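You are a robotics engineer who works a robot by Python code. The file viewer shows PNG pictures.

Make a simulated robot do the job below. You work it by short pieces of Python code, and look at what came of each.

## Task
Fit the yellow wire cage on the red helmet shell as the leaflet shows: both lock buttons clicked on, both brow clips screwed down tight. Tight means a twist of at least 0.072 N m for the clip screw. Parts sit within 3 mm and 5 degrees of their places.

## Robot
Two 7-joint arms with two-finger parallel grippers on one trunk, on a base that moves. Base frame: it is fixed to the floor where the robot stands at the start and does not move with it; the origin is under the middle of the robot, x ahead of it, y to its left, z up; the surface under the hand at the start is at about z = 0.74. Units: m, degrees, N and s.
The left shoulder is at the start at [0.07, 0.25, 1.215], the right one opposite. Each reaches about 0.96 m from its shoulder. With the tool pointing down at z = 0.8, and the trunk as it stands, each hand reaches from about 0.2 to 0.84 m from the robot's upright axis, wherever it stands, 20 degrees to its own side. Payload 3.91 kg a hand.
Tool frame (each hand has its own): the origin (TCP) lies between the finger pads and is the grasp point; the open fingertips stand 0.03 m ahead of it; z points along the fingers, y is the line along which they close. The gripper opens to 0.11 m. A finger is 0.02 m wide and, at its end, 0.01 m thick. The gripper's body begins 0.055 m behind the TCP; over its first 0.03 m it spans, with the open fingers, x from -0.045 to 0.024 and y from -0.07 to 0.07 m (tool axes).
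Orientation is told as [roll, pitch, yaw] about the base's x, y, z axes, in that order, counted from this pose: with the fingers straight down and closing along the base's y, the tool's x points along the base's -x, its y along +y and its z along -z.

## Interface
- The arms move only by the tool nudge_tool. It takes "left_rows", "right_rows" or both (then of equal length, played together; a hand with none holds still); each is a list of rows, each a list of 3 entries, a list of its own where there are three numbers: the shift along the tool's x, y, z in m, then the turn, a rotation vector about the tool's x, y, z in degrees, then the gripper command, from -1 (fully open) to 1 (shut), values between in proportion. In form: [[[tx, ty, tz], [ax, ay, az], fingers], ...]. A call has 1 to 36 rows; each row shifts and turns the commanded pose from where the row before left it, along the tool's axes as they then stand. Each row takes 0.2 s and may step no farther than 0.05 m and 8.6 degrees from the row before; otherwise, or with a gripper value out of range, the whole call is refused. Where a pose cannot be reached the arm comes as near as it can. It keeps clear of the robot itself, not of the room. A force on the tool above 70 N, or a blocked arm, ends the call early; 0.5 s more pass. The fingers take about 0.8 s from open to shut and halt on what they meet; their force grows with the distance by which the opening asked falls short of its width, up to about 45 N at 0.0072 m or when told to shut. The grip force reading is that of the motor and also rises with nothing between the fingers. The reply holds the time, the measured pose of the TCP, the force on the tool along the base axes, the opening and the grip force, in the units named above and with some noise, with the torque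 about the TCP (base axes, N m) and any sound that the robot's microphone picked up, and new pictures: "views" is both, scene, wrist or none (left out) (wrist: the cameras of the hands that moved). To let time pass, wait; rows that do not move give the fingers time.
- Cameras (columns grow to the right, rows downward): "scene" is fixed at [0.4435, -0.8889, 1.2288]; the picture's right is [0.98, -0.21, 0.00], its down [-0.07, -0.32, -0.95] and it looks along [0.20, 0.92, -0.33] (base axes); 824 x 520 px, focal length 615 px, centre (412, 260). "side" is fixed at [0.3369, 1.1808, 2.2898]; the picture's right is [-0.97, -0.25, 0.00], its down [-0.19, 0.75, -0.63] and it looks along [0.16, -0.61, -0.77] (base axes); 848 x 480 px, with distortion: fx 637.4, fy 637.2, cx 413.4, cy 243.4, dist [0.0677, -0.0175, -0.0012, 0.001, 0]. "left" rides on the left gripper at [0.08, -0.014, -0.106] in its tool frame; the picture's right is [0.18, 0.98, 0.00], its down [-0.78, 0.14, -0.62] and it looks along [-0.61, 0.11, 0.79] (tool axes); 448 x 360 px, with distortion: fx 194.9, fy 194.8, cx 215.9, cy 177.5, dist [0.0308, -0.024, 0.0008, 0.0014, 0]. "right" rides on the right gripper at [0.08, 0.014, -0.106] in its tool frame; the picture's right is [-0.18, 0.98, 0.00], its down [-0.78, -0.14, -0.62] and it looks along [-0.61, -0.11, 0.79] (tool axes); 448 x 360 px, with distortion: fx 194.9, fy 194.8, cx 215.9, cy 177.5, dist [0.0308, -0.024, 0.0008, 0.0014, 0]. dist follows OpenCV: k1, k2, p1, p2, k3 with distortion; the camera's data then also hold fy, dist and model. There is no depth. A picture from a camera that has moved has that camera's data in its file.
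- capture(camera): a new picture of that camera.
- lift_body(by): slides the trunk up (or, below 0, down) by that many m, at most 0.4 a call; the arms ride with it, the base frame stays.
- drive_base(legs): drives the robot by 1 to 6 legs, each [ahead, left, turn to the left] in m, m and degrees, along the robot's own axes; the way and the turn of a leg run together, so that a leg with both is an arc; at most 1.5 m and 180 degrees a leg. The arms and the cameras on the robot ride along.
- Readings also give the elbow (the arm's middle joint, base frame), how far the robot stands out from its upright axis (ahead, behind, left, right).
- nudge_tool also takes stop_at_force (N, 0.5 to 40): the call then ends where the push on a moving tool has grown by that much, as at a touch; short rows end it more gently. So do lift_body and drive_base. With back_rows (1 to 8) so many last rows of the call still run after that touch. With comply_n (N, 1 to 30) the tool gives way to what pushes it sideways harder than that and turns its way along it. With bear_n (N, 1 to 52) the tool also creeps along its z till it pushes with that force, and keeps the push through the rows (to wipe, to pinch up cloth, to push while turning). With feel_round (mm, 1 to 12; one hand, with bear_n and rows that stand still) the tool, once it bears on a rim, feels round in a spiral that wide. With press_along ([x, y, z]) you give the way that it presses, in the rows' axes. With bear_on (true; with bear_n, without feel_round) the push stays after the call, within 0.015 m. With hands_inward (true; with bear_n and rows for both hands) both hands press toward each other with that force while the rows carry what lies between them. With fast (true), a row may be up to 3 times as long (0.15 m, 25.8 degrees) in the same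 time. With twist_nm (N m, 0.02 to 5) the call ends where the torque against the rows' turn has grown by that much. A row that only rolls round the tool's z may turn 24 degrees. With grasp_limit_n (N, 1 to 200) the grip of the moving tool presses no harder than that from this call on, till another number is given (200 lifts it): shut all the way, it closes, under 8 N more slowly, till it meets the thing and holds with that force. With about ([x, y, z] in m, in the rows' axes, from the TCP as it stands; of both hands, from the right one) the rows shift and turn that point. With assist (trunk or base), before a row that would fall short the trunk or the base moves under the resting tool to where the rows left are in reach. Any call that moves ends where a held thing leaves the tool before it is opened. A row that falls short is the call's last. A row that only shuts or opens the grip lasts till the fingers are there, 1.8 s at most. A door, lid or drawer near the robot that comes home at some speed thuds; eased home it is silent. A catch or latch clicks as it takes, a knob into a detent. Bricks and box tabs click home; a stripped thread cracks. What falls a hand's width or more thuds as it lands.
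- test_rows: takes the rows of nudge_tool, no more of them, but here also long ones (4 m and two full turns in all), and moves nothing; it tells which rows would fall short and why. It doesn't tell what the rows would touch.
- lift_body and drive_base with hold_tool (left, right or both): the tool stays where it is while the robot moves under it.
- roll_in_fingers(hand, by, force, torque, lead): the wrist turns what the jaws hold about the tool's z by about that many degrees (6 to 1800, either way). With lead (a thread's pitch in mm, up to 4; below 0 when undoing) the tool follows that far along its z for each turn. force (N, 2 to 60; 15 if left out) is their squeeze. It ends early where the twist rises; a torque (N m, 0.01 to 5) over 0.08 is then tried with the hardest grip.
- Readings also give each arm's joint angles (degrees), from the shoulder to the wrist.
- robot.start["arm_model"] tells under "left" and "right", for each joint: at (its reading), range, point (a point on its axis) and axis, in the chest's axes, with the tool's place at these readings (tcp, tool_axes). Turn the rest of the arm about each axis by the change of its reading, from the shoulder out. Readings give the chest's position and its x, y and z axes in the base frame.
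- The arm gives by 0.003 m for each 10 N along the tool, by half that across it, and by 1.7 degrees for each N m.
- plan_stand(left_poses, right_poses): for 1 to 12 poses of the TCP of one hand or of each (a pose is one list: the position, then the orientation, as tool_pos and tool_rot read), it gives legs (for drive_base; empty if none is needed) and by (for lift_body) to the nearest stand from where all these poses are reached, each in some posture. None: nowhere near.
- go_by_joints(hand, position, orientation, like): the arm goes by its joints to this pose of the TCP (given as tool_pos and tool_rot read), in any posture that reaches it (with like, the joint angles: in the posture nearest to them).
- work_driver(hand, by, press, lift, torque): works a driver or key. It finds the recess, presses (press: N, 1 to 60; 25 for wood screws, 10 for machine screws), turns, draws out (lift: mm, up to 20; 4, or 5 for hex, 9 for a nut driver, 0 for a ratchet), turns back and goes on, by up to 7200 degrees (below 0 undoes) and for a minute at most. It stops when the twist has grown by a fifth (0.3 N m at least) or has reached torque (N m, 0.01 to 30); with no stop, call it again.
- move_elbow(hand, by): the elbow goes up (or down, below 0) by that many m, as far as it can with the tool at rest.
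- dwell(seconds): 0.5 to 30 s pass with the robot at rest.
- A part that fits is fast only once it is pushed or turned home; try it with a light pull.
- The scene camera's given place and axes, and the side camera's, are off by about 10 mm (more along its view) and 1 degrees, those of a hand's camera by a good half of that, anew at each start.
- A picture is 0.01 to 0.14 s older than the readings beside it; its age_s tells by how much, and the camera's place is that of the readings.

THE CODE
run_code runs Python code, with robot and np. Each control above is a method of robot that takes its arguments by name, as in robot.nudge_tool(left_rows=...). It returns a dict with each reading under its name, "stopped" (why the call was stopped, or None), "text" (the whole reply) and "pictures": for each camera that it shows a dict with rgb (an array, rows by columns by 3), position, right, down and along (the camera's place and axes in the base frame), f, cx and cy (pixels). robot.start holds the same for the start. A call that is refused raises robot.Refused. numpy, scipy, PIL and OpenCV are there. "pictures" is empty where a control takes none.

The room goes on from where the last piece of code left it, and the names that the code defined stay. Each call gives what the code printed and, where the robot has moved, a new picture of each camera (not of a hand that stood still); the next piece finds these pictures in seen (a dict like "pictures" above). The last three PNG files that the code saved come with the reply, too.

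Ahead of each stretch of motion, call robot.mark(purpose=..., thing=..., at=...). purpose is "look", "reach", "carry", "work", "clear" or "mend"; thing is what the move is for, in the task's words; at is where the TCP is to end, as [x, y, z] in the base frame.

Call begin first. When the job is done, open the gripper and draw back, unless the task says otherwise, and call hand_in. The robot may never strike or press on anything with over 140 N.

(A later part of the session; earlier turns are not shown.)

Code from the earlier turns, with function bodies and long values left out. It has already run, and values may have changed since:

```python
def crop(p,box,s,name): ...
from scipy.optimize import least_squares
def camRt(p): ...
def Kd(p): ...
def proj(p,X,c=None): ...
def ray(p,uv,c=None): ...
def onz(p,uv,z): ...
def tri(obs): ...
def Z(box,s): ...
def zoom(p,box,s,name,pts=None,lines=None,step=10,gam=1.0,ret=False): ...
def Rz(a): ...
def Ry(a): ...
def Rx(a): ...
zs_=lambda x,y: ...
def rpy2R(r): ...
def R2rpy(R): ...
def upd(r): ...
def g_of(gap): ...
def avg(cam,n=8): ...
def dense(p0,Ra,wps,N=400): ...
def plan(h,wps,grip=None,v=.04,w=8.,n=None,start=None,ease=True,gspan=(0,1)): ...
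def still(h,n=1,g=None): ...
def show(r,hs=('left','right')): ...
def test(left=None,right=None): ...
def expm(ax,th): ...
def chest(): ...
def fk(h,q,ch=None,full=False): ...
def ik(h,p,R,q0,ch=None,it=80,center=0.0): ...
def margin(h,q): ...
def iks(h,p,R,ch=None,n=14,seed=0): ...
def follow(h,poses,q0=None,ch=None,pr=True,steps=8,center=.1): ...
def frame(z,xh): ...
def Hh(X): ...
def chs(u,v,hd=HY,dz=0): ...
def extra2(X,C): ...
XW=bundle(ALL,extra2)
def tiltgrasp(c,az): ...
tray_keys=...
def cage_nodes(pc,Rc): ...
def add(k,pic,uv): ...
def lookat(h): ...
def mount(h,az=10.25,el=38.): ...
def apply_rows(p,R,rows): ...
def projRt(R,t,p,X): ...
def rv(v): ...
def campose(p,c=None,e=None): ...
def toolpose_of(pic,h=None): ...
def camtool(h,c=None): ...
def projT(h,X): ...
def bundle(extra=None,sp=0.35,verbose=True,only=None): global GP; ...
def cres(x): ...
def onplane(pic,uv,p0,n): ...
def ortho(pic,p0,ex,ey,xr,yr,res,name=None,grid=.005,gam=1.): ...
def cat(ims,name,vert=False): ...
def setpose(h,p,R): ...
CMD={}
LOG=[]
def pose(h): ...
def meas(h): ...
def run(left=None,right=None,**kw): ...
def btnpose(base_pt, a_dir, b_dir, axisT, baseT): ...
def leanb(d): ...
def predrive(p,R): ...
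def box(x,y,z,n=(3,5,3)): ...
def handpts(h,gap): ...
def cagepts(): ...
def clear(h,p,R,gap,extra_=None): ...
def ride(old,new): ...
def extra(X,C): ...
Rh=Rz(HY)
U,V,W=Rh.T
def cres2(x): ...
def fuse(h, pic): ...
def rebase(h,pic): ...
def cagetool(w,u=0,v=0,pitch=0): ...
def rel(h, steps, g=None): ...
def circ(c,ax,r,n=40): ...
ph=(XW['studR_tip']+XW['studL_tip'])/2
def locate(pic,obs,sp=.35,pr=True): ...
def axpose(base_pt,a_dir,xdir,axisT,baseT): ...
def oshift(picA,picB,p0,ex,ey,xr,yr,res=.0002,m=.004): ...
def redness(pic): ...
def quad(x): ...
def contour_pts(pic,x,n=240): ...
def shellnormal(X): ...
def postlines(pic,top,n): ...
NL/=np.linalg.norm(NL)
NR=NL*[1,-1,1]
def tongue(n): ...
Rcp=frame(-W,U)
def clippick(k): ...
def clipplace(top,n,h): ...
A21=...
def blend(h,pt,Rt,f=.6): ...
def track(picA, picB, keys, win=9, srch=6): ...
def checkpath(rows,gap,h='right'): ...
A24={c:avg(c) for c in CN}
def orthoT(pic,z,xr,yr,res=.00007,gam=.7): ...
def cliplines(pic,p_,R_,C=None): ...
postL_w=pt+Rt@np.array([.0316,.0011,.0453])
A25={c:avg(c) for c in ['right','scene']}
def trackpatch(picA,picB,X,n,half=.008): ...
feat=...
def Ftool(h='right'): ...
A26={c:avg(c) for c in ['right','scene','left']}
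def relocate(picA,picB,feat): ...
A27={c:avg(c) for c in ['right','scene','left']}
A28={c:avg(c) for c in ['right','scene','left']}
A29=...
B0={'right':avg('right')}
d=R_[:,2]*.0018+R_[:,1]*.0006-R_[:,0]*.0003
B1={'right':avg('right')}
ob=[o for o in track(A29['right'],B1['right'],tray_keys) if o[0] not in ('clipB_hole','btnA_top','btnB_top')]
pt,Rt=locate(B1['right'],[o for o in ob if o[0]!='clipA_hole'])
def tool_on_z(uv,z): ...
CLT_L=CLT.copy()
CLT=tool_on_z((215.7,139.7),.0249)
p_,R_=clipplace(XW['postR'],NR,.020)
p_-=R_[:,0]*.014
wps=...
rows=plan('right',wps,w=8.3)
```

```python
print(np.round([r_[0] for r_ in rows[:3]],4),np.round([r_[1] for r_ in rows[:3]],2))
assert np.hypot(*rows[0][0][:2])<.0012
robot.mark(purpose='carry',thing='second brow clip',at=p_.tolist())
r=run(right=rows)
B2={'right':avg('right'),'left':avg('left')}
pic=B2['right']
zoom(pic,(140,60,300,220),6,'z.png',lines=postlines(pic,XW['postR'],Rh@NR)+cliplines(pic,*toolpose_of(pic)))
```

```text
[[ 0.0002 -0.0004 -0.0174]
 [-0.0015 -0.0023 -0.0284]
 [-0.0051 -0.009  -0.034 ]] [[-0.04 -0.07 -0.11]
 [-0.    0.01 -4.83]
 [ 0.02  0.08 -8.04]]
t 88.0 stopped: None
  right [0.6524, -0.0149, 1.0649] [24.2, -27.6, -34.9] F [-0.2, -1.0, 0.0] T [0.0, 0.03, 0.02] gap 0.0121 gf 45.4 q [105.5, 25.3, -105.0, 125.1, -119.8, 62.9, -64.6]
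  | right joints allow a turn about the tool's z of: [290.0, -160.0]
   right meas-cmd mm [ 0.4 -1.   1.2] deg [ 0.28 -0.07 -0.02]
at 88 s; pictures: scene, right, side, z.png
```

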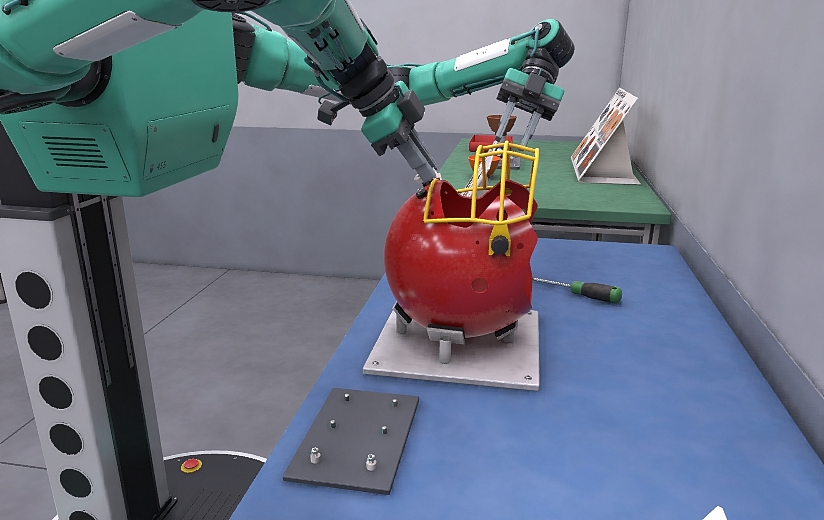

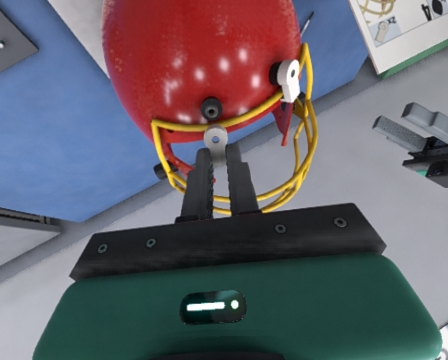

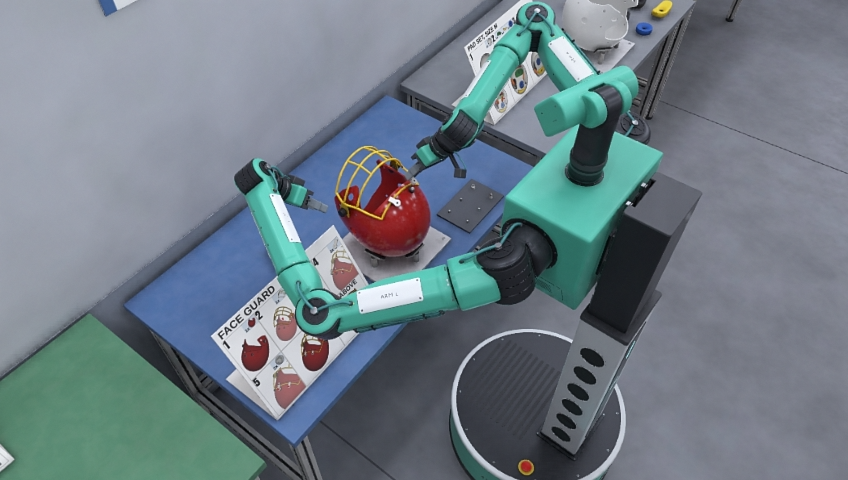

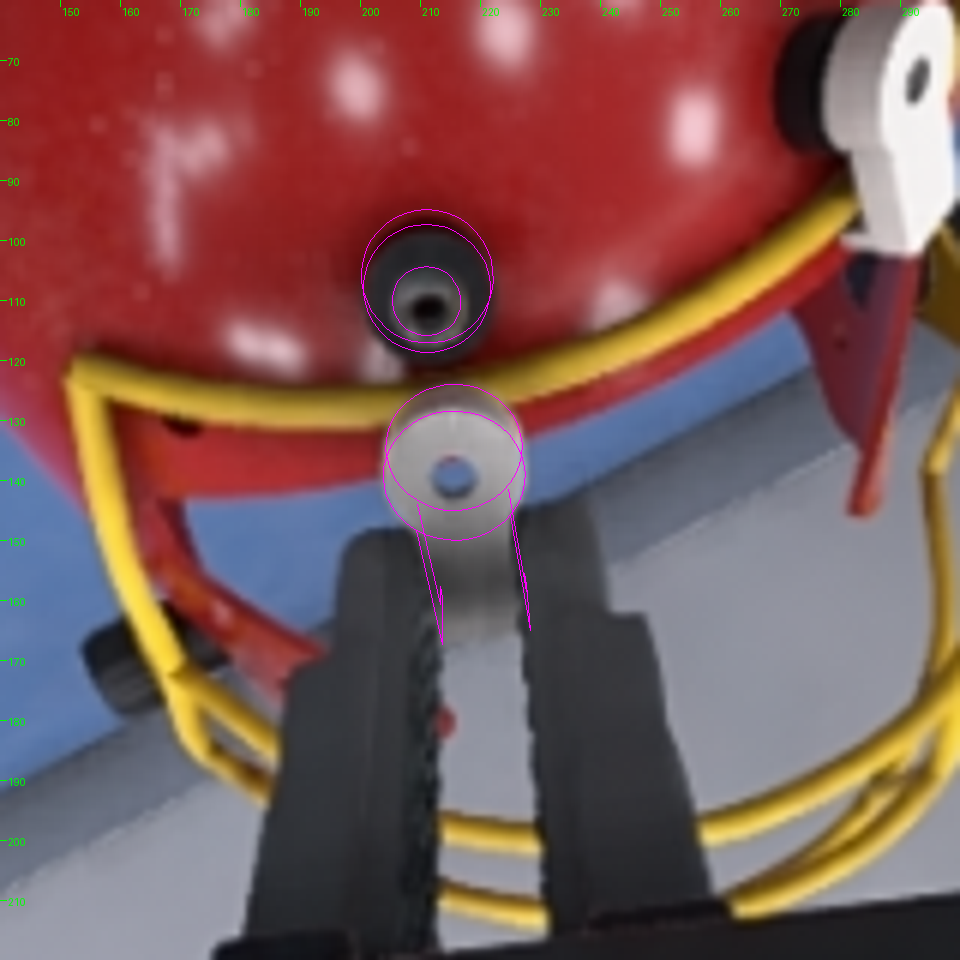

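```python
pic=B2['right']; pt,Rt=toolpose_of(pic)
print('post in tool',Rt.T@(XW['postR']-pt), Rt.T@(meas('right')[0]-pt), Rt.T@Rh@NR)
zp=(Rt.T@(XW['postR']-pt))[2]
im=orthoT(pic,zp,(.0,.05),(-.03,.03),res=.00006)
im.save('z.png') if hasattr(im,'save') else print(type(im))
print(tool_on_z((211.2,111.2),zp))
zoom(pic,(190,90,235,130),20,'z2.png',gam=.6,step=5)
```

```text
post in tool [ 0.0337 -0.0007  0.0442] [ 0.0005 -0.0008 -0.0015] [-0.0012  0.0034 -1.    ]
[ 0.033  -0.0008  0.0442]
at 88 s; pictures: z.png, z2.png
```

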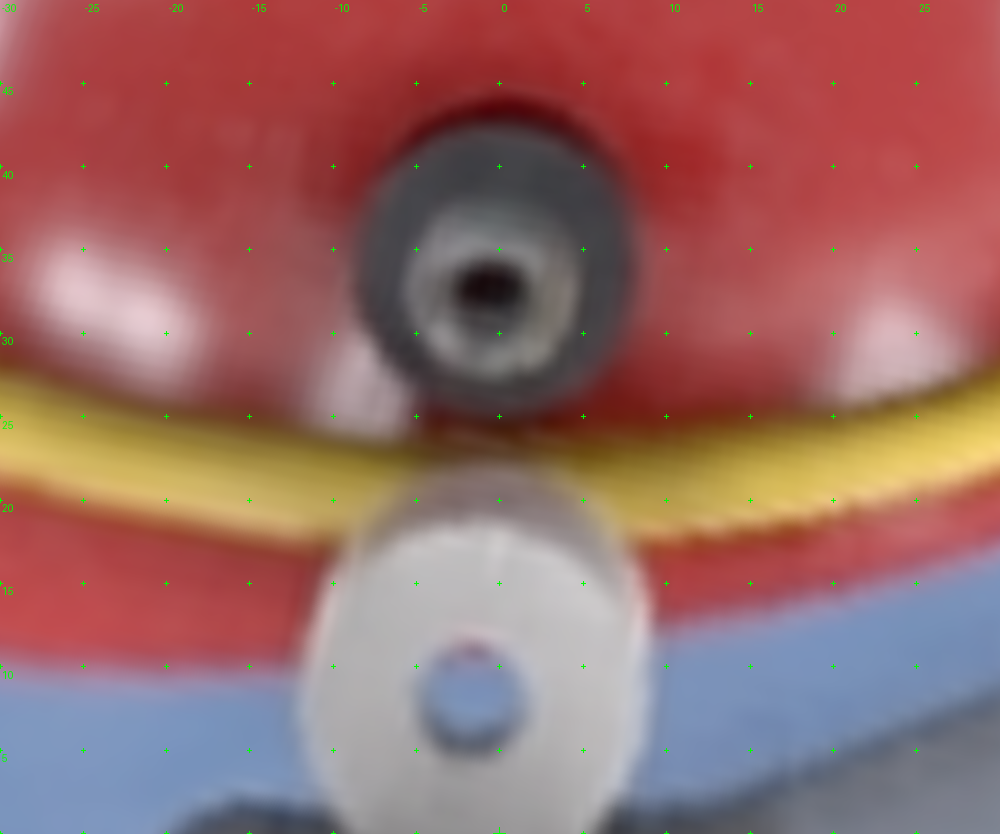

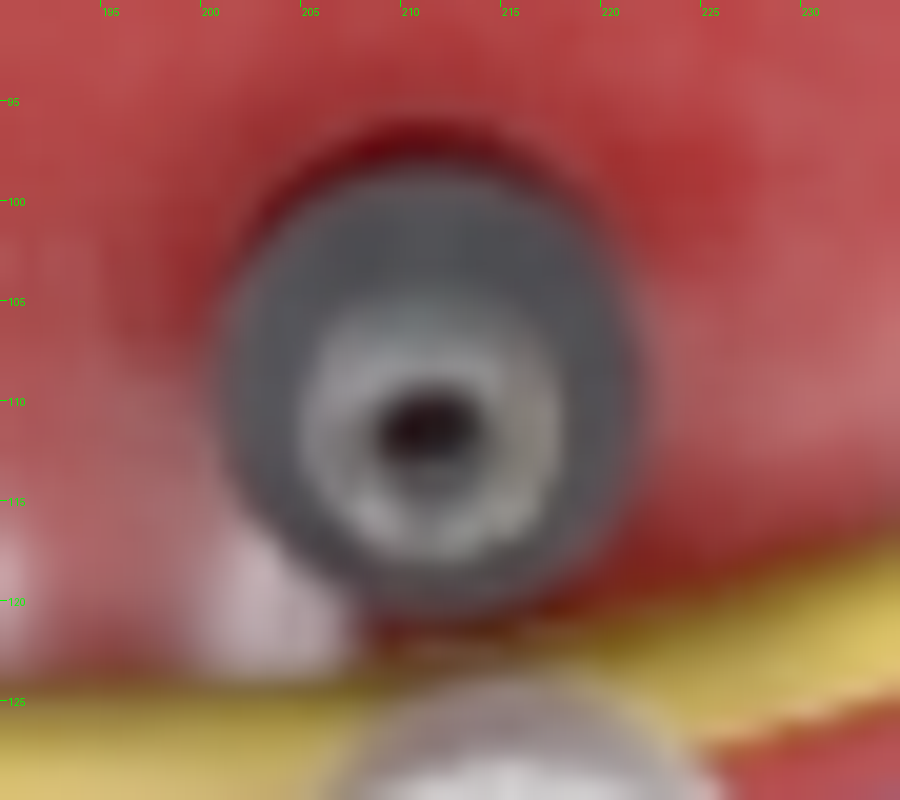

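```python
postR_t=np.array([.0324,-.0005,.0442]); postR_w=pt+Rt@postR_t; RtB2=Rt.copy(); ptB2=pt.copy()
print(Hh(postR_w),Hh(postL_w))
d=Rt@(postR_t-CLT-[0,0,.0102])
robot.mark(purpose='carry',thing='second brow clip',at=(pt+d).tolist())
dz=Rt[:,2]*(d@Rt[:,2]); dl=d-dz
rows=rel('right',[(dl*.35+dz*.15,),(dl*.45+dz*.35,),(dl*.2+dz*.35,),(dz*.15,)])
r=run(right=rows)
B3={'right':avg('right'),'left':avg('left')}
print([(Hh(X).round(3),hf) for X,n,hf in feat])
pic=B3['right']; p3,R3=toolpose_of(pic); print(R3.T@(postR_w-p3)-CLT)
zoom(pic,(140,60,300,220),6,'z.png',lines=postlines(pic,postR_w,Rh@NR)+cliplines(pic,p3,R3))
```

```text
[-0.1303 -0.0334  0.053 ] [-0.1309  0.034   0.0526]
t 89.6 stopped: None
  right [0.6487, -0.0077, 1.0485] [24.2, -27.6, -34.9] F [0.3, 1.2, -0.4] T [0.03, -0.01, 0.0] gap 0.0121 gf 45.2 q [103.9, 24.2, -105.7, 125.9, -122.6, 63.7, -62.1]
  | right joints allow a turn about the tool's z of: [290.0, -170.0]
   right meas-cmd mm [ 2.3 -1.6 -0.8] deg [ 0.28 -0.07 -0.02]
[(array([-0.129, -0.032,  0.049]), 0.01), (array([-0.112,  0.081,  0.018]), 0.008), (array([-0.  ,  0.12,  0.  ]), 0.014), (array([-0.04,  0.1 ,  0.03]), 0.008), (array([-0.04, -0.1 ,  0.03]), 0.01)]
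[-0.0017 -0.0006  0.0098]
at 90 s; pictures: scene, right, side, z.png
```

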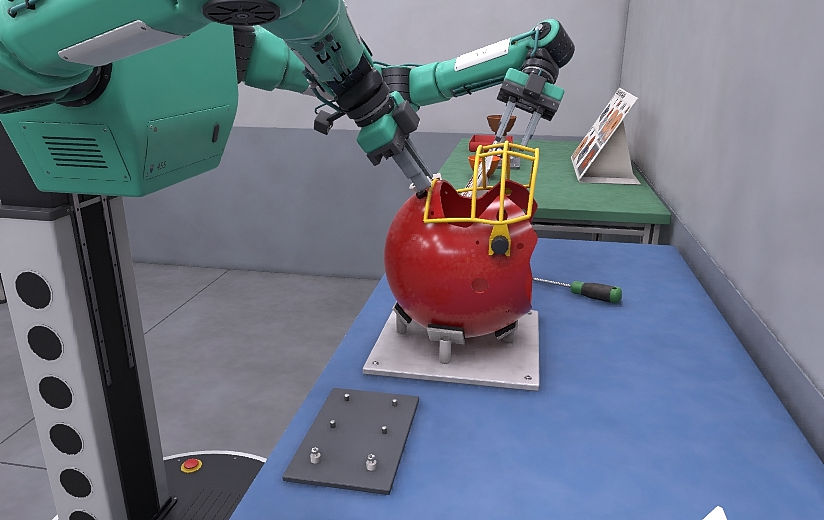

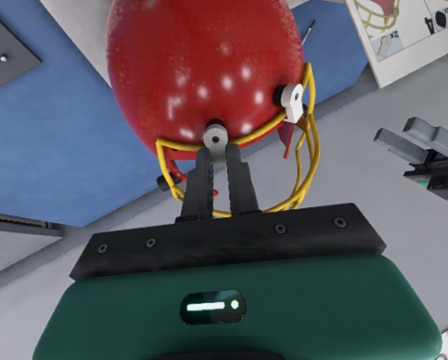

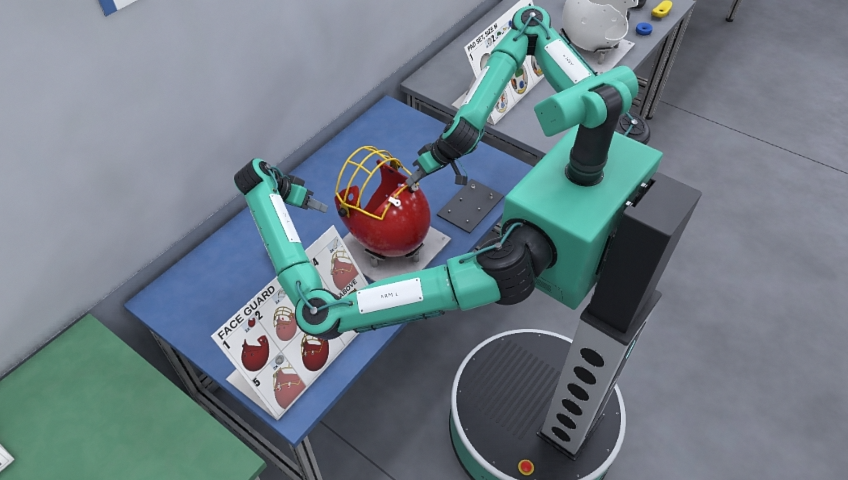

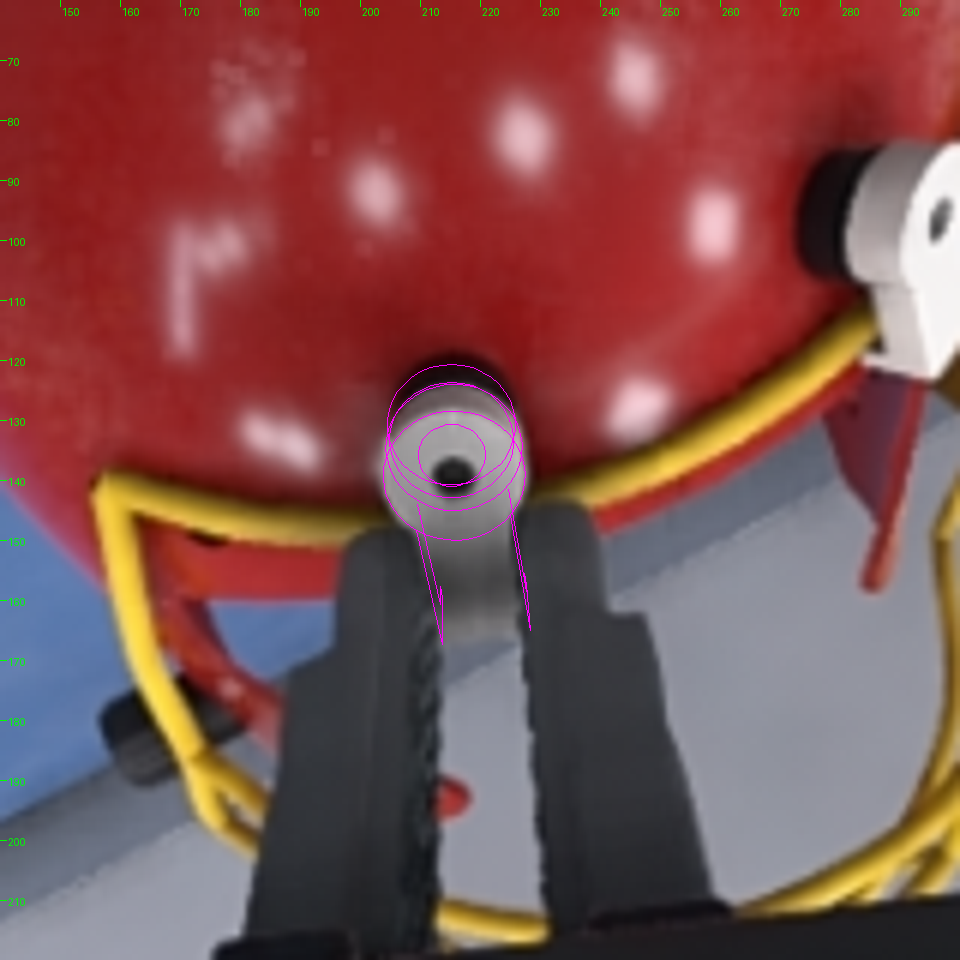

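```python
pa=B2['right']
def onS(pic,uv,KD,P):
    # nearest model point along a pixel ray
    o,d_=ray(pic,np.array(uv)-.5); t=np.linspace(.08,.4,640); Q=o+t[:,None]*d_; dd=KD.query(Q)[0]
    return Q[np.argmin(dd+t*.01)],dd.min()
vz=-ptB2*0+(-RtB2[:,2])
featR=[]
for X,hf in [(ph+Rh@np.array([-.112,-.081,.018]),.008),(postL_w+Rh@NL*.002,.012),(ph+Rh@np.array([0,-.12,0]),.014),(ph+Rh@np.array([-.112,.081,.018]),.008)]:
    o=toolpose_of(pa)[0]+RtB2@np.array([.08,.014,-.106]); n=(o-X)/np.linalg.norm(o-X)
    featR.append((X,n,hf)); print(proj(pa,X))
for X,n,hf in featR: print(trackpatch(pa,B3['right'],X,n,hf)[1:])
p3,R3=relocate(pa,B3['right'],featR); print(R3.T@(postR_w-p3)-CLT)
pic=B3['right']
zoom(pic,(190,105,245,160),16,'z.png',lines=postlines(pic,postR_w,Rh@NR)[2:],gam=.6,step=5)
```

```text
[153.3765 122.1821]
[287.8931  71.311 ]
[159.7341 172.0912]
[304.2282  44.7627]
(np.float32(0.9634183), array([-0.0004,  0.001 ]))
(np.float32(0.9614766), array([-0.0013,  0.0007]))
(np.float32(0.94403875), array([-0.0007,  0.0007]))
(np.float32(0.97707313), array([-0.0015,  0.001 ]))
4 features
e [-0.03 -0.02 -0.03] [ 0.7 -1.2 -0.1] res [-0.2 -0.1  0.1  0.1  0.3  0.1 -0.3  0.1]
[-0.0005  0.0003  0.0095]
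at 90 s; pictures: z.png
```

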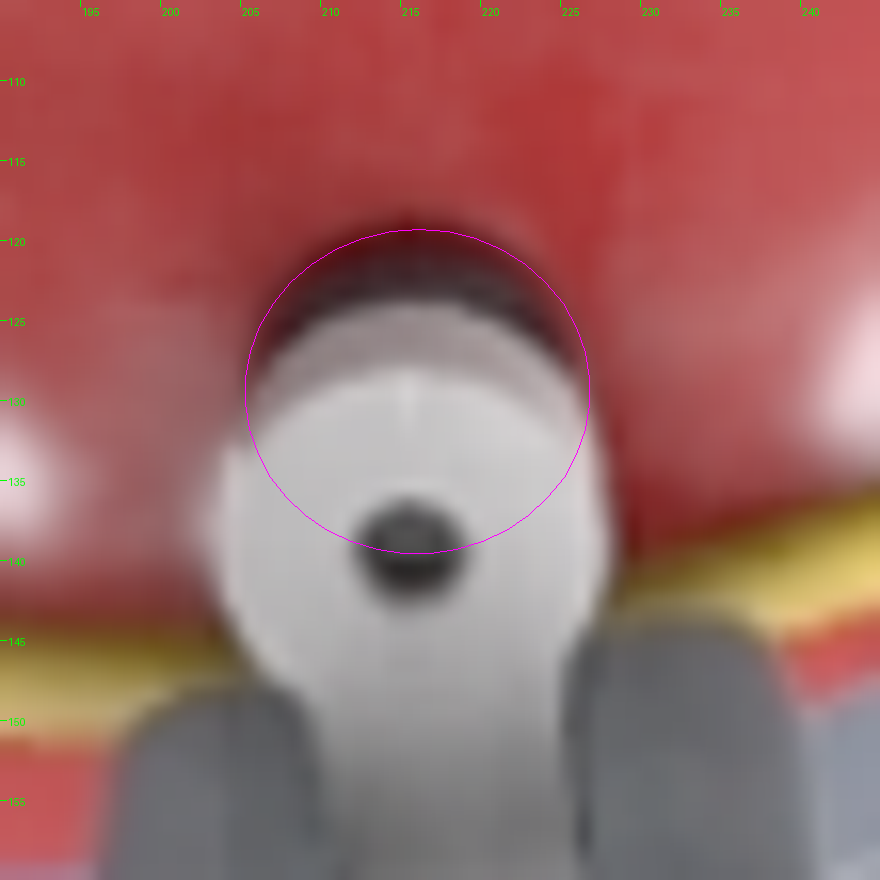

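```python
robot.mark(purpose='carry',thing='second brow clip',at=(p3+R3[:,2]*.0045).tolist())
z_=CMD['right'][1][:,2]
rows=rel('right',[(R3@np.array([-.0004,.0002,.001]),)]+[(z_*.0012,)]*6)
r=run(right=rows,stop_at_force=6)
print(Ftool())
B4={'right':avg('right'),'left':avg('left')}
p4,R4=relocate(pa,B4['right'],featR); print(R4.T@(postR_w-p4)-CLT)
pic=B4['right']
zoom(pic,(170,100,270,200),9,'z.png',lines=postlines(pic,postR_w,Rh@NR)[2:],gam=.7)
```

```text
t 91.3 stopped: None
  right [0.653, -0.0089, 1.0427] [24.2, -27.7, -35.0] F [0.2, 1.6, 1.8] T [0.06, -0.03, 0.01] gap 0.0121 gf 45.6 q [103.1, 24.1, -106.0, 125.0, -123.3, 63.2, -62.5]
  | right joints allow a turn about the tool's z of: [290.0, -170.0]
   right meas-cmd mm [ 1.4 -3.5 -0.2] deg [ 0.22 -0.15 -0.12]
(array([-0.1692,  2.097 , -1.189 ]), array([-0.0634, -0.    ,  0.0241]))
4 features
e [ 0.03 -0.01 -0.  ] [ 0.5 -0.2  0.1] res [-0.3 -0.2  0.3  0.3  0.4 -0.1 -0.2  0. ]
[0.0009 0.0011 0.0017]
at 91 s; pictures: scene, right, side, z.png
```

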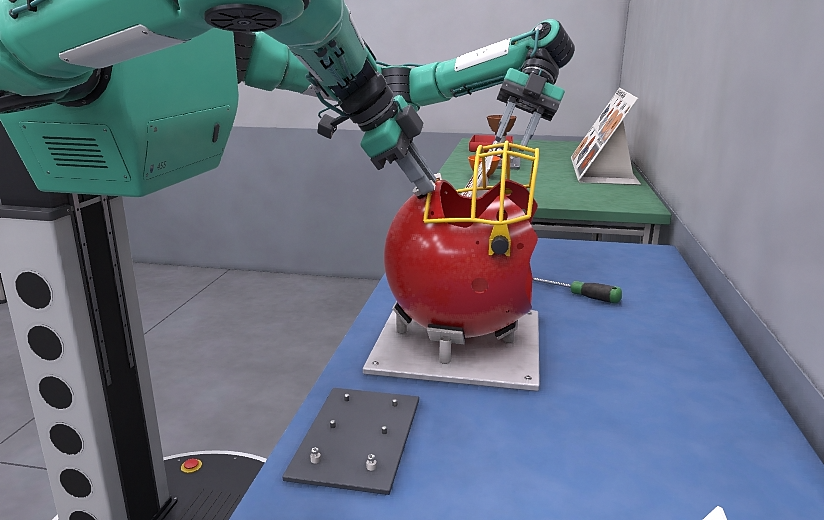

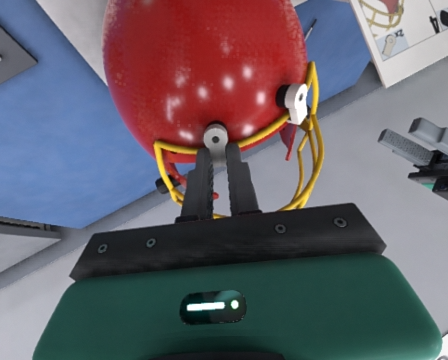

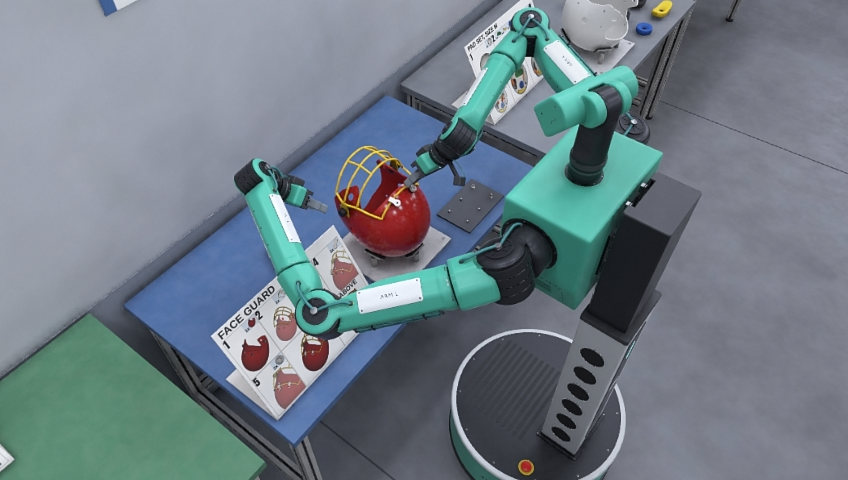

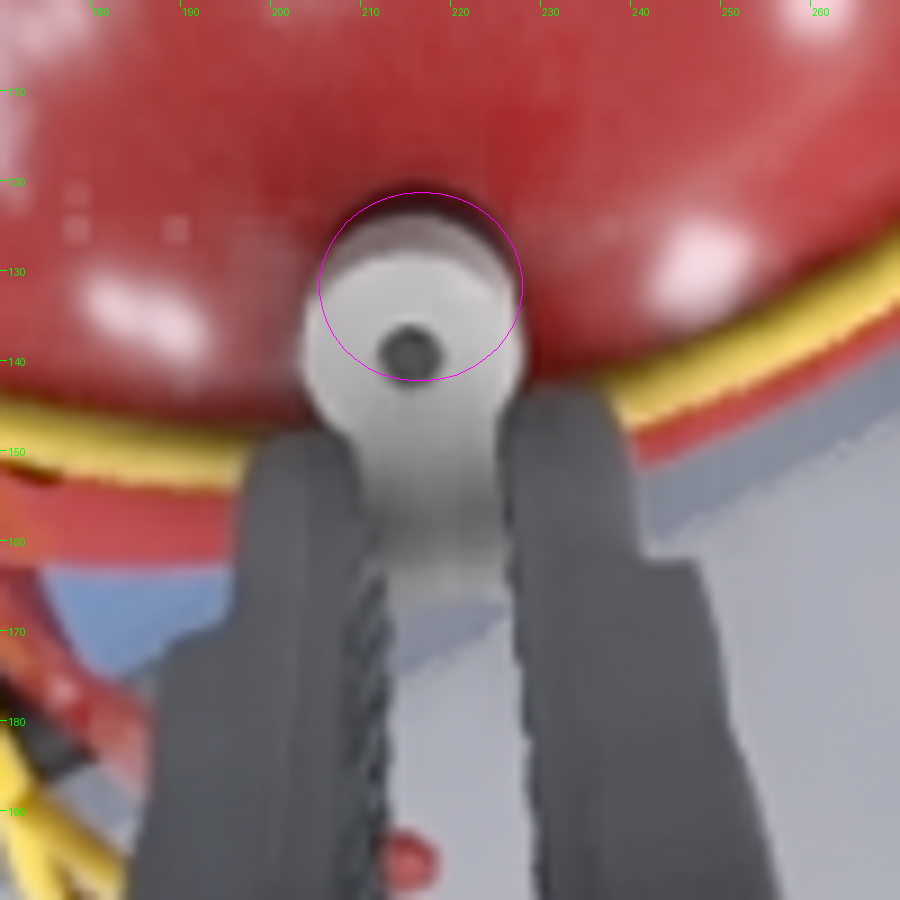

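```python
z_=CMD['right'][1][:,2]
robot.mark(purpose='work',thing='second brow clip',at=(p4+z_*.002).tolist())
rows=rel('right',[(R4@np.array([.0002,.0007,.001]),)]+[(z_*.001,)]*5)
r=run(right=rows,stop_at_force=7)
print(Ftool())
B5={'right':avg('right'),'left':avg('left'),'scene':avg('scene')}
p5,R5=relocate(pa,B5['right'],featR); print(R5.T@(postR_w-p5)-CLT)
pic=B5['right']
a=zoom(pic,(190,60,320,180),7,None,gam=.7,ret=True); a.save('z.png')
zoom(B5['scene'],(400,155,460,215),15,'z2.png',gam=.8)
zoom(B5['left'],(90,100,190,200),9,'z3.png',gam=.8)
```

```text
t 92.6 stopped: stopped in row 4 (right hand): the force on the tool changed by as much as was asked; the commanded pose now lies on the row's line, as far along as the tool got
  right [0.6529, -0.008, 1.043] [24.1, -27.7, -34.9] F [-0.2, -0.5, 0.7] T [0.02, 0.04, 0.03] gap 0.0121 gf 44.5 q [103.1, 23.8, -105.9, 124.8, -123.1, 63.4, -62.5]
  | right joints allow a turn about the tool's z of: [290.0, -170.0]
  | stopped in row 4 (right hand): the force on the tool changed by as much as was asked; the commanded pose now lies on the row's line, as far along as the tool got
   right meas-cmd mm [-2.3 -3.9  4.8] deg [ 0.15 -0.1  -0.07]
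   (cmd reset)
(array([-0.4334, -0.2489, -0.7281]), array([-0.0082,  0.0525, -0.0089]))
4 features
e [ 0.02 -0.02  0.07] [ 1.9  0.8 -0.3] res [-0.1 -0.1  0.2  0.2  0.6 -0.1 -0.3 -0.1]
[0.0008 0.0006 0.0019]
at 93 s; pictures: scene, side, z.png, z2.png, z3.png
```

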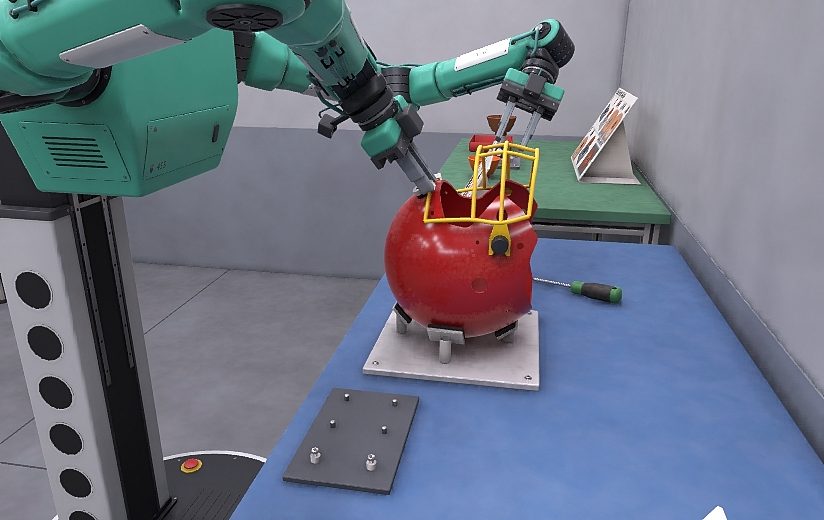

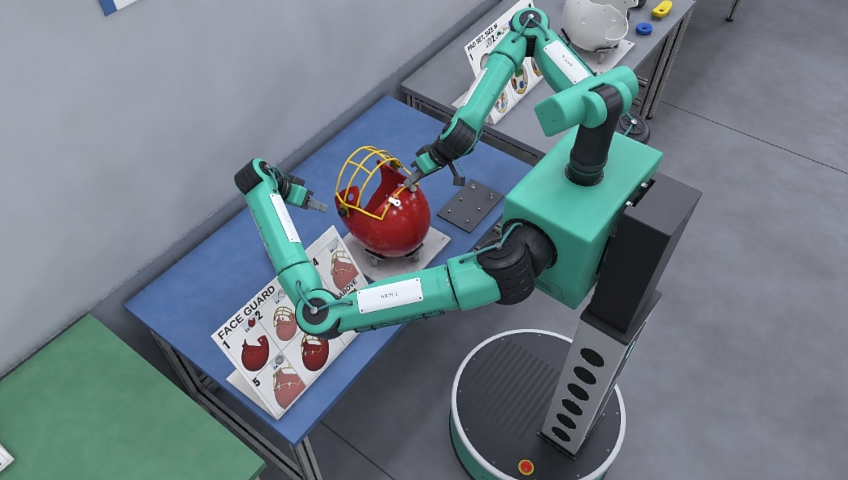

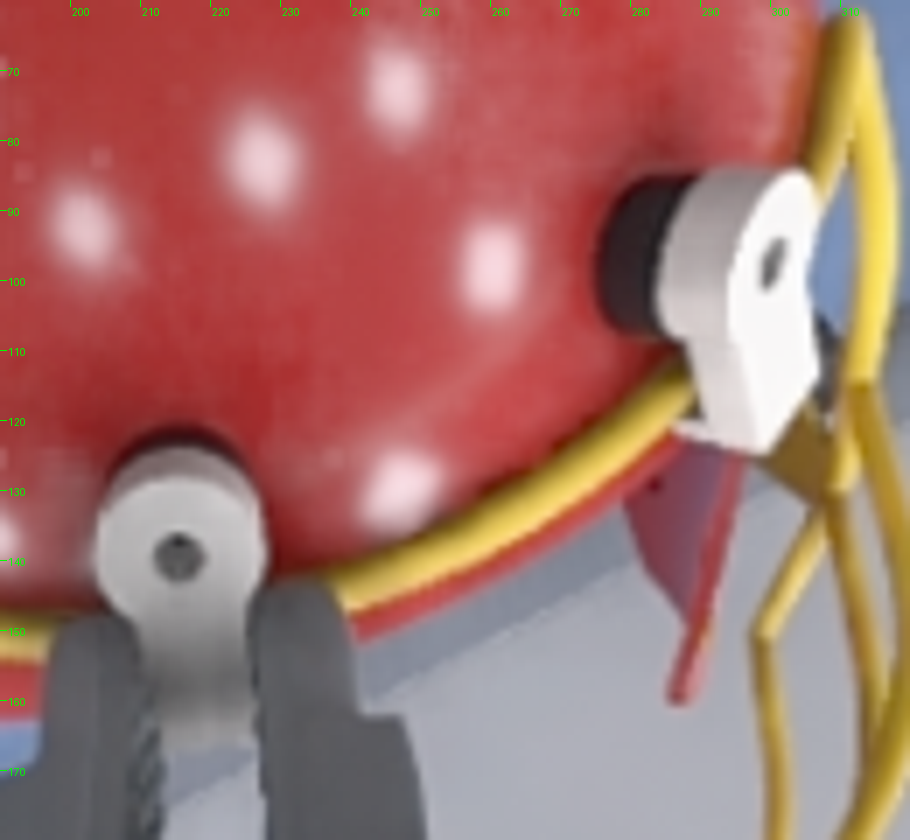

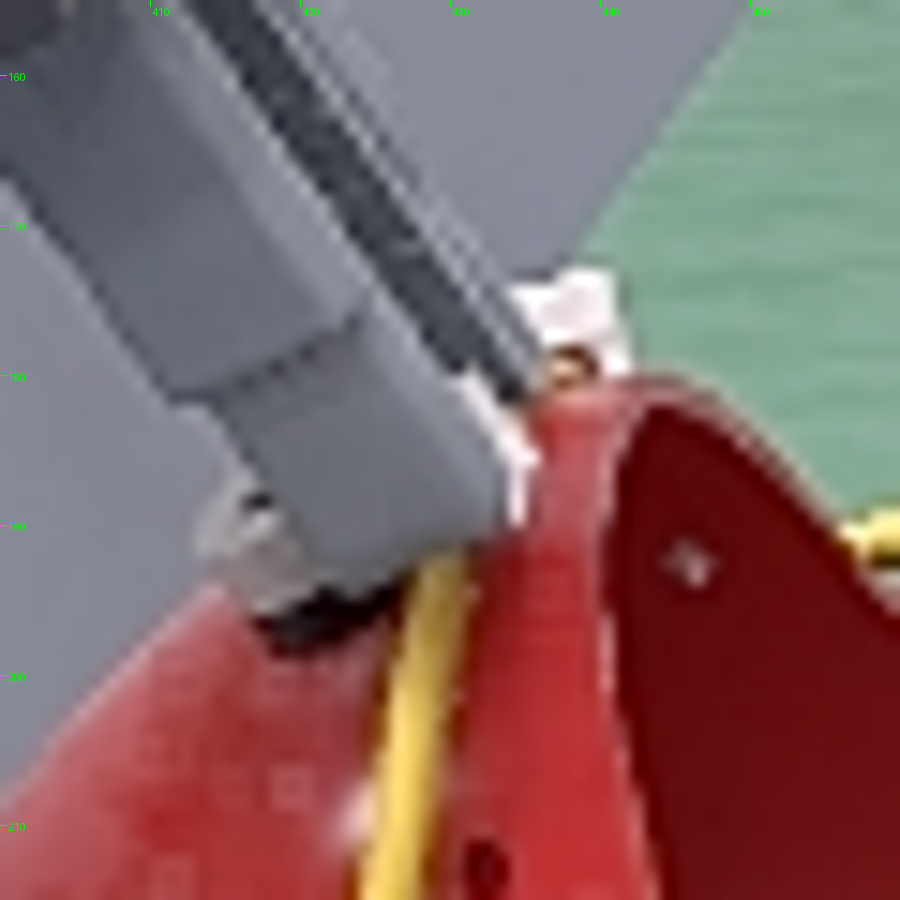

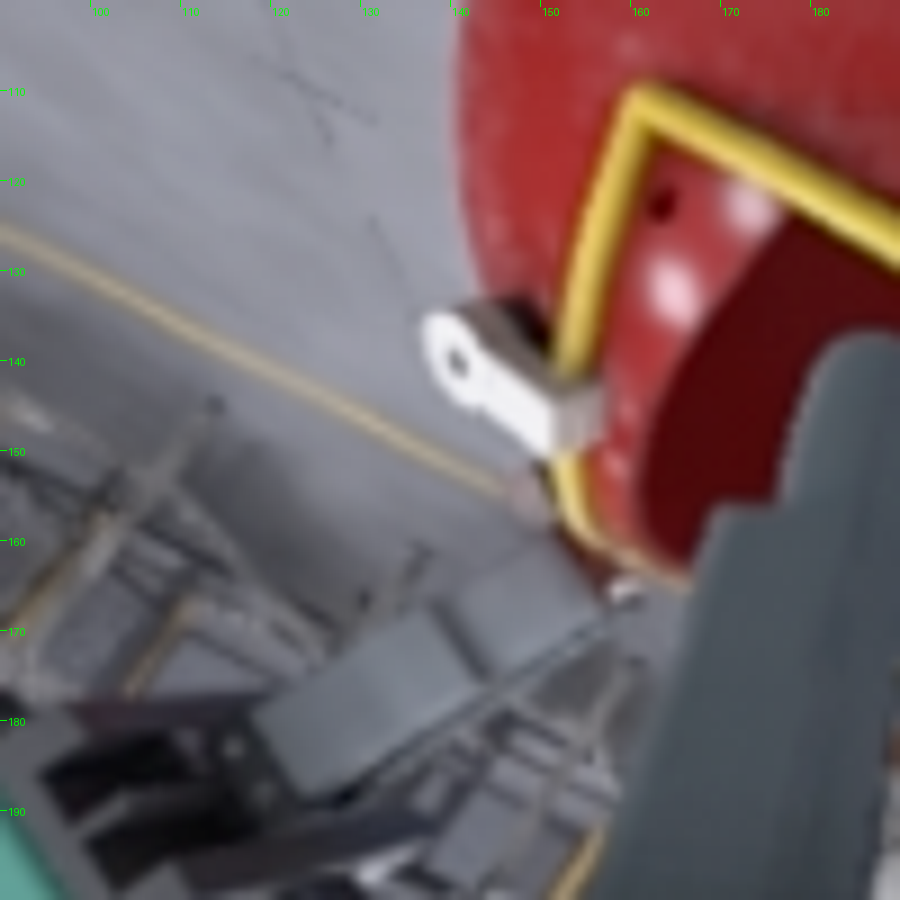

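```python
nL=Rh@NL; nR=Rh@NR
pic=B5['right']
# hole centre of left clip top in two right-hand pictures + left camera
obsL=[(B5['right'],(300.2,97.6)),(B2['right'],(292.8,73.3)),(B5['left'],(140.9,140.0))]
def tri2(obs):
    f=lambda X: np.concatenate([proj(p,X)+.5-np.array(uv) for p,uv in obs])
    s=least_squares(f,postL_w,x_scale=.001); return s.x,s.fun
X,res=tri2(obsL); FL=frame(-nL,-Rh@tongue(NL)); print('left clip hole top rel post (tool-like axes)',FL.T@(X-postL_w),res)
print(proj(B5['right'],postL_w+nL*np.array([0,.002,.004,.006])[:,None])+.5)
print(proj(B5['left'],postL_w+nL*np.array([0,.002,.004,.006])[:,None])+.5)
a=zoom(pic,(265,75,320,130),16,None,gam=.6,ret=True,step=5,lines=postlines(pic,postL_w,nL)); a.save('z.png')
import glob
for k in range(0,30):
    A=globals().get('A%d'%k)
    if A: print(k,{c:(np.round(toolpose_of(A[c])[0],3).tolist() if c in('left','right') else '') for c in A})
```

```text
left clip hole top rel post (tool-like axes) [-0.0019  0.0008 -0.005 ] [ 0.0086  0.0116  0.0134 -0.1673  0.1528  0.3219]
[[293.3151  96.0795]
 [295.5789  96.098 ]
 [297.8901  96.1169]
 [300.2502  96.1363]]
[[143.4537 139.1172]
 [142.2703 139.4203]
 [141.0783 139.7254]
 [139.8777 140.0328]]
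0 {'scene': '', 'side': '', 'left': [0.563, 0.097, 1.17], 'right': [0.421, -0.396, 1.118]}
1 {'scene': '', 'side': '', 'left': [0.502, -0.164, 0.807], 'right': [0.682, -0.393, 0.928]}
2 {'scene': '', 'side': '', 'left': [0.51, -0.141, 0.774], 'right': [0.698, -0.376, 0.871]}
3 {'scene': '', 'side': '', 'left': [0.51, -0.14, 0.772], 'right': [0.698, -0.379, 0.871]}
4 {'scene': '', 'side': '', 'left': [0.636, 0.273, 1.074], 'right': [0.613, 0.059, 1.187]}
5 {'scene': '', 'side': '', 'left': [0.881, 0.164, 1.073], 'right': [0.773, -0.022, 1.186]}
6 {'scene': '', 'side': '', 'left': [0.867, 0.137, 0.999], 'right': [0.771, -0.006, 1.119]}
7 {'scene': '', 'side': '', 'left': [0.867, 0.137, 0.999], 'right': [0.771, -0.007, 1.083]}
8 {'scene': '', 'side': '', 'left': [0.852, 0.12, 0.977], 'right': [0.769, -0.006, 1.084]}
9 {'scene': '', 'side': '', 'left': [0.848, 0.107, 0.976], 'right': [0.771, -0.007, 1.084]}
10 {'scene': '', 'side': '', 'left': [0.848, 0.108, 0.975], 'right': [0.77, -0.007, 1.083]}
11 {'scene': '', 'side': '', 'left': [0.848, 0.108, 0.975], 'right': [0.51, -0.196, 0.816]}
12 {'scene': '', 'side': '', 'left': [0.848, 0.108, 0.975], 'right': [0.512, -0.198, 0.781]}
13 {'scene': '', 'side': '', 'left': [0.848, 0.108, 0.975], 'right': [0.72, -0.176, 0.961]}
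14 {'right': [0.728, -0.158, 0.96]}
15 {'right': [0.733, -0.146, 0.959]}
16 {'right': [0.731, -0.15, 0.959], 'left': [0.846, 0.108, 0.973]}
17 {'right': [0.732, -0.147, 0.96], 'left': [0.848, 0.106, 0.975]}
18 {'right': [0.731, -0.15, 0.959], 'left': [0.849, 0.108, 0.973]}
19 {'right': [0.734, -0.147, 0.96], 'left': [0.848, 0.105, 0.975]}
20 {'right': [0.733, -0.146, 0.959], 'left': [0.848, 0.108, 0.975]}
21 {'scene': '', 'side': '', 'left': [0.876, 0.178, 1.074], 'right': [0.566, -0.159, 0.808]}
22 {'right': [0.566, -0.159, 0.783], 'scene': ''}
23 {'right': [0.565, -0.16, 0.785]}
24 {'scene': '', 'side': '', 'left': [0.876, 0.178, 1.073], 'right': [0.693, 0.083, 1.065]}
25 {'right': [0.686, 0.082, 1.05], 'scene': ''}
26 {'right': [0.687, 0.08, 1.045], 'scene': '', 'left': [0.876, 0.178, 1.073]}
27 {'right': [0.687, 0.079, 1.045], 'scene': '', 'left': [0.874, 0.179, 1.073]}
28 {'right': [0.68, 0.09, 1.063], 'scene': '', 'left': [0.877, 0.177, 1.073]}
29 {'right': [0.542, -0.218, 0.786], 'scene': ''}
at 93 s; pictures: z.png
```

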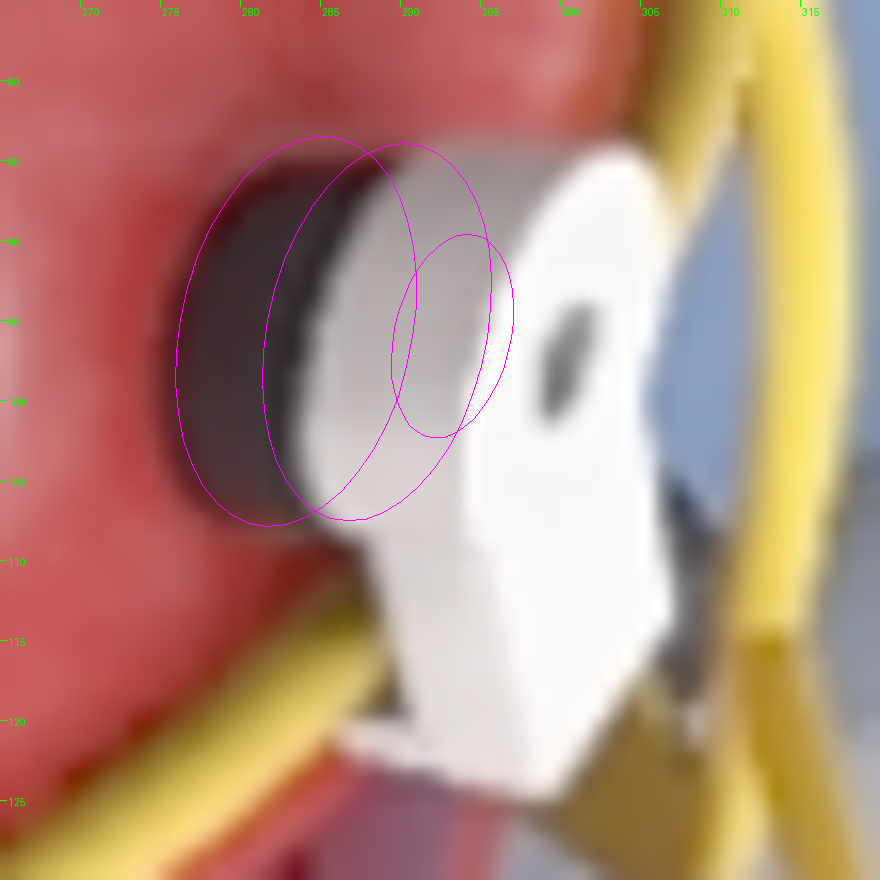

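```python
for A in (A24,A25,A26,A27,A28):
    p_,R_=toolpose_of(A['right']); print('e' in A['right'],(R_.T@(postL_w-p_)-CLT_L).round(4),(R_.T@nL).round(3))
ims=[zoom(A['right'],(185,100,250,175),7,None,gam=.7,ret=True,step=10) for A in (A26,A27,A28,B4,B5)]
cat(ims[:3],'z.png'); 
ims=[zoom(A['left'],(125,120,175,170),10,None,gam=.7,ret=True,step=10) for A in (A24,A26,A27,A28)]
cat(ims,'z2.png')
ims=[zoom(A['scene'],(405,165,450,205),10,None,gam=.7,ret=True,step=10) for A in (A21,A27,A29,B5)]
cat(ims,'z3.png')
for t in LOG[-12:]: print([l for l in t.split('\n') if l.startswith(('right_force','right_ft','right_tool_pos','stopped'))])
```

```text
False [0.013  0.0012 0.0207] [-0.002 -0.004 -1.   ]
True [0.0003 0.0003 0.0105] [-0.004 -0.003 -1.   ]
True [-0.0006 -0.      0.0055] [-0.001 -0.004 -1.   ]
True [-0.0008  0.0002  0.0053] [ 0.004 -0.002 -1.   ]
True [-0.0008  0.0001  0.0271] [-0.004 -0.004 -1.   ]
['right_tool_pos: [0.5661, -0.161, 0.7858]', 'right_force: [0.7, 0.1, 0.0]', 'right_ft_torque: [-0.02, 0.02, 0.02]']
['right_tool_pos: [0.6942, 0.0825, 1.0641]', 'right_force: [-0.3, 0.3, -0.5]', 'right_ft_torque: [-0.03, 0.03, 0.02]']
['right_tool_pos: [0.6874, 0.0797, 1.0504]', 'right_force: [-0.4, -0.2, 1.3]', 'right_ft_torque: [0.01, 0.04, -0.01]']
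['right_tool_pos: [0.6886, 0.078, 1.0446]', 'right_force: [0.0, 1.5, 1.2]', 'right_ft_torque: [0.03, -0.02, -0.01]', "stopped in row 8 (right hand): the force on the tool changed by as much as was asked; the commanded pose now lies on the row's line, as far along as the tool got"]
['right_tool_pos: [0.6887, 0.0778, 1.0444]', 'right_force: [-2.9, 4.3, 9.6]', 'right_ft_torque: [0.03, 0.28, -0.07]']
['right_tool_pos: [0.6807, 0.0886, 1.0619]', 'right_force: [0.3, 0.1, 1.2]', 'right_ft_torque: [-0.03, 0.01, -0.03]']
['right_tool_pos: [0.5402, -0.2188, 0.7866]', 'right_force: [0.4, 0.4, 0.6]', 'right_ft_torque: [0.0, -0.03, 0.02]']
['right_tool_pos: [0.5418, -0.2185, 0.7832]', 'right_force: [-0.2, -0.4, 0.6]', 'right_ft_torque: [0.0, -0.01, -0.02]']
['right_tool_pos: [0.6524, -0.0149, 1.0649]', 'right_force: [-0.2, -1.0, 0.0]', 'right_ft_torque: [0.0, 0.03, 0.02]']
['right_tool_pos: [0.6487, -0.0077, 1.0485]', 'right_force: [0.3, 1.2, -0.4]', 'right_ft_torque: [0.03, -0.01, 0.0]']
['right_tool_pos: [0.653, -0.0089, 1.0427]', 'right_force: [0.2, 1.6, 1.8]', 'right_ft_torque: [0.06, -0.03, 0.01]']
['right_tool_pos: [0.6529, -0.008, 1.043]', 'right_force: [-0.2, -0.5, 0.7]', 'right_ft_torque: [0.02, 0.04, 0.03]', "stopped in row 4 (right hand): the force on the tool changed by as much as was asked; the commanded pose now lies on the row's line, as far along as the tool got"]
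at 93 s; pictures: z.png, z2.png, z3.png
```

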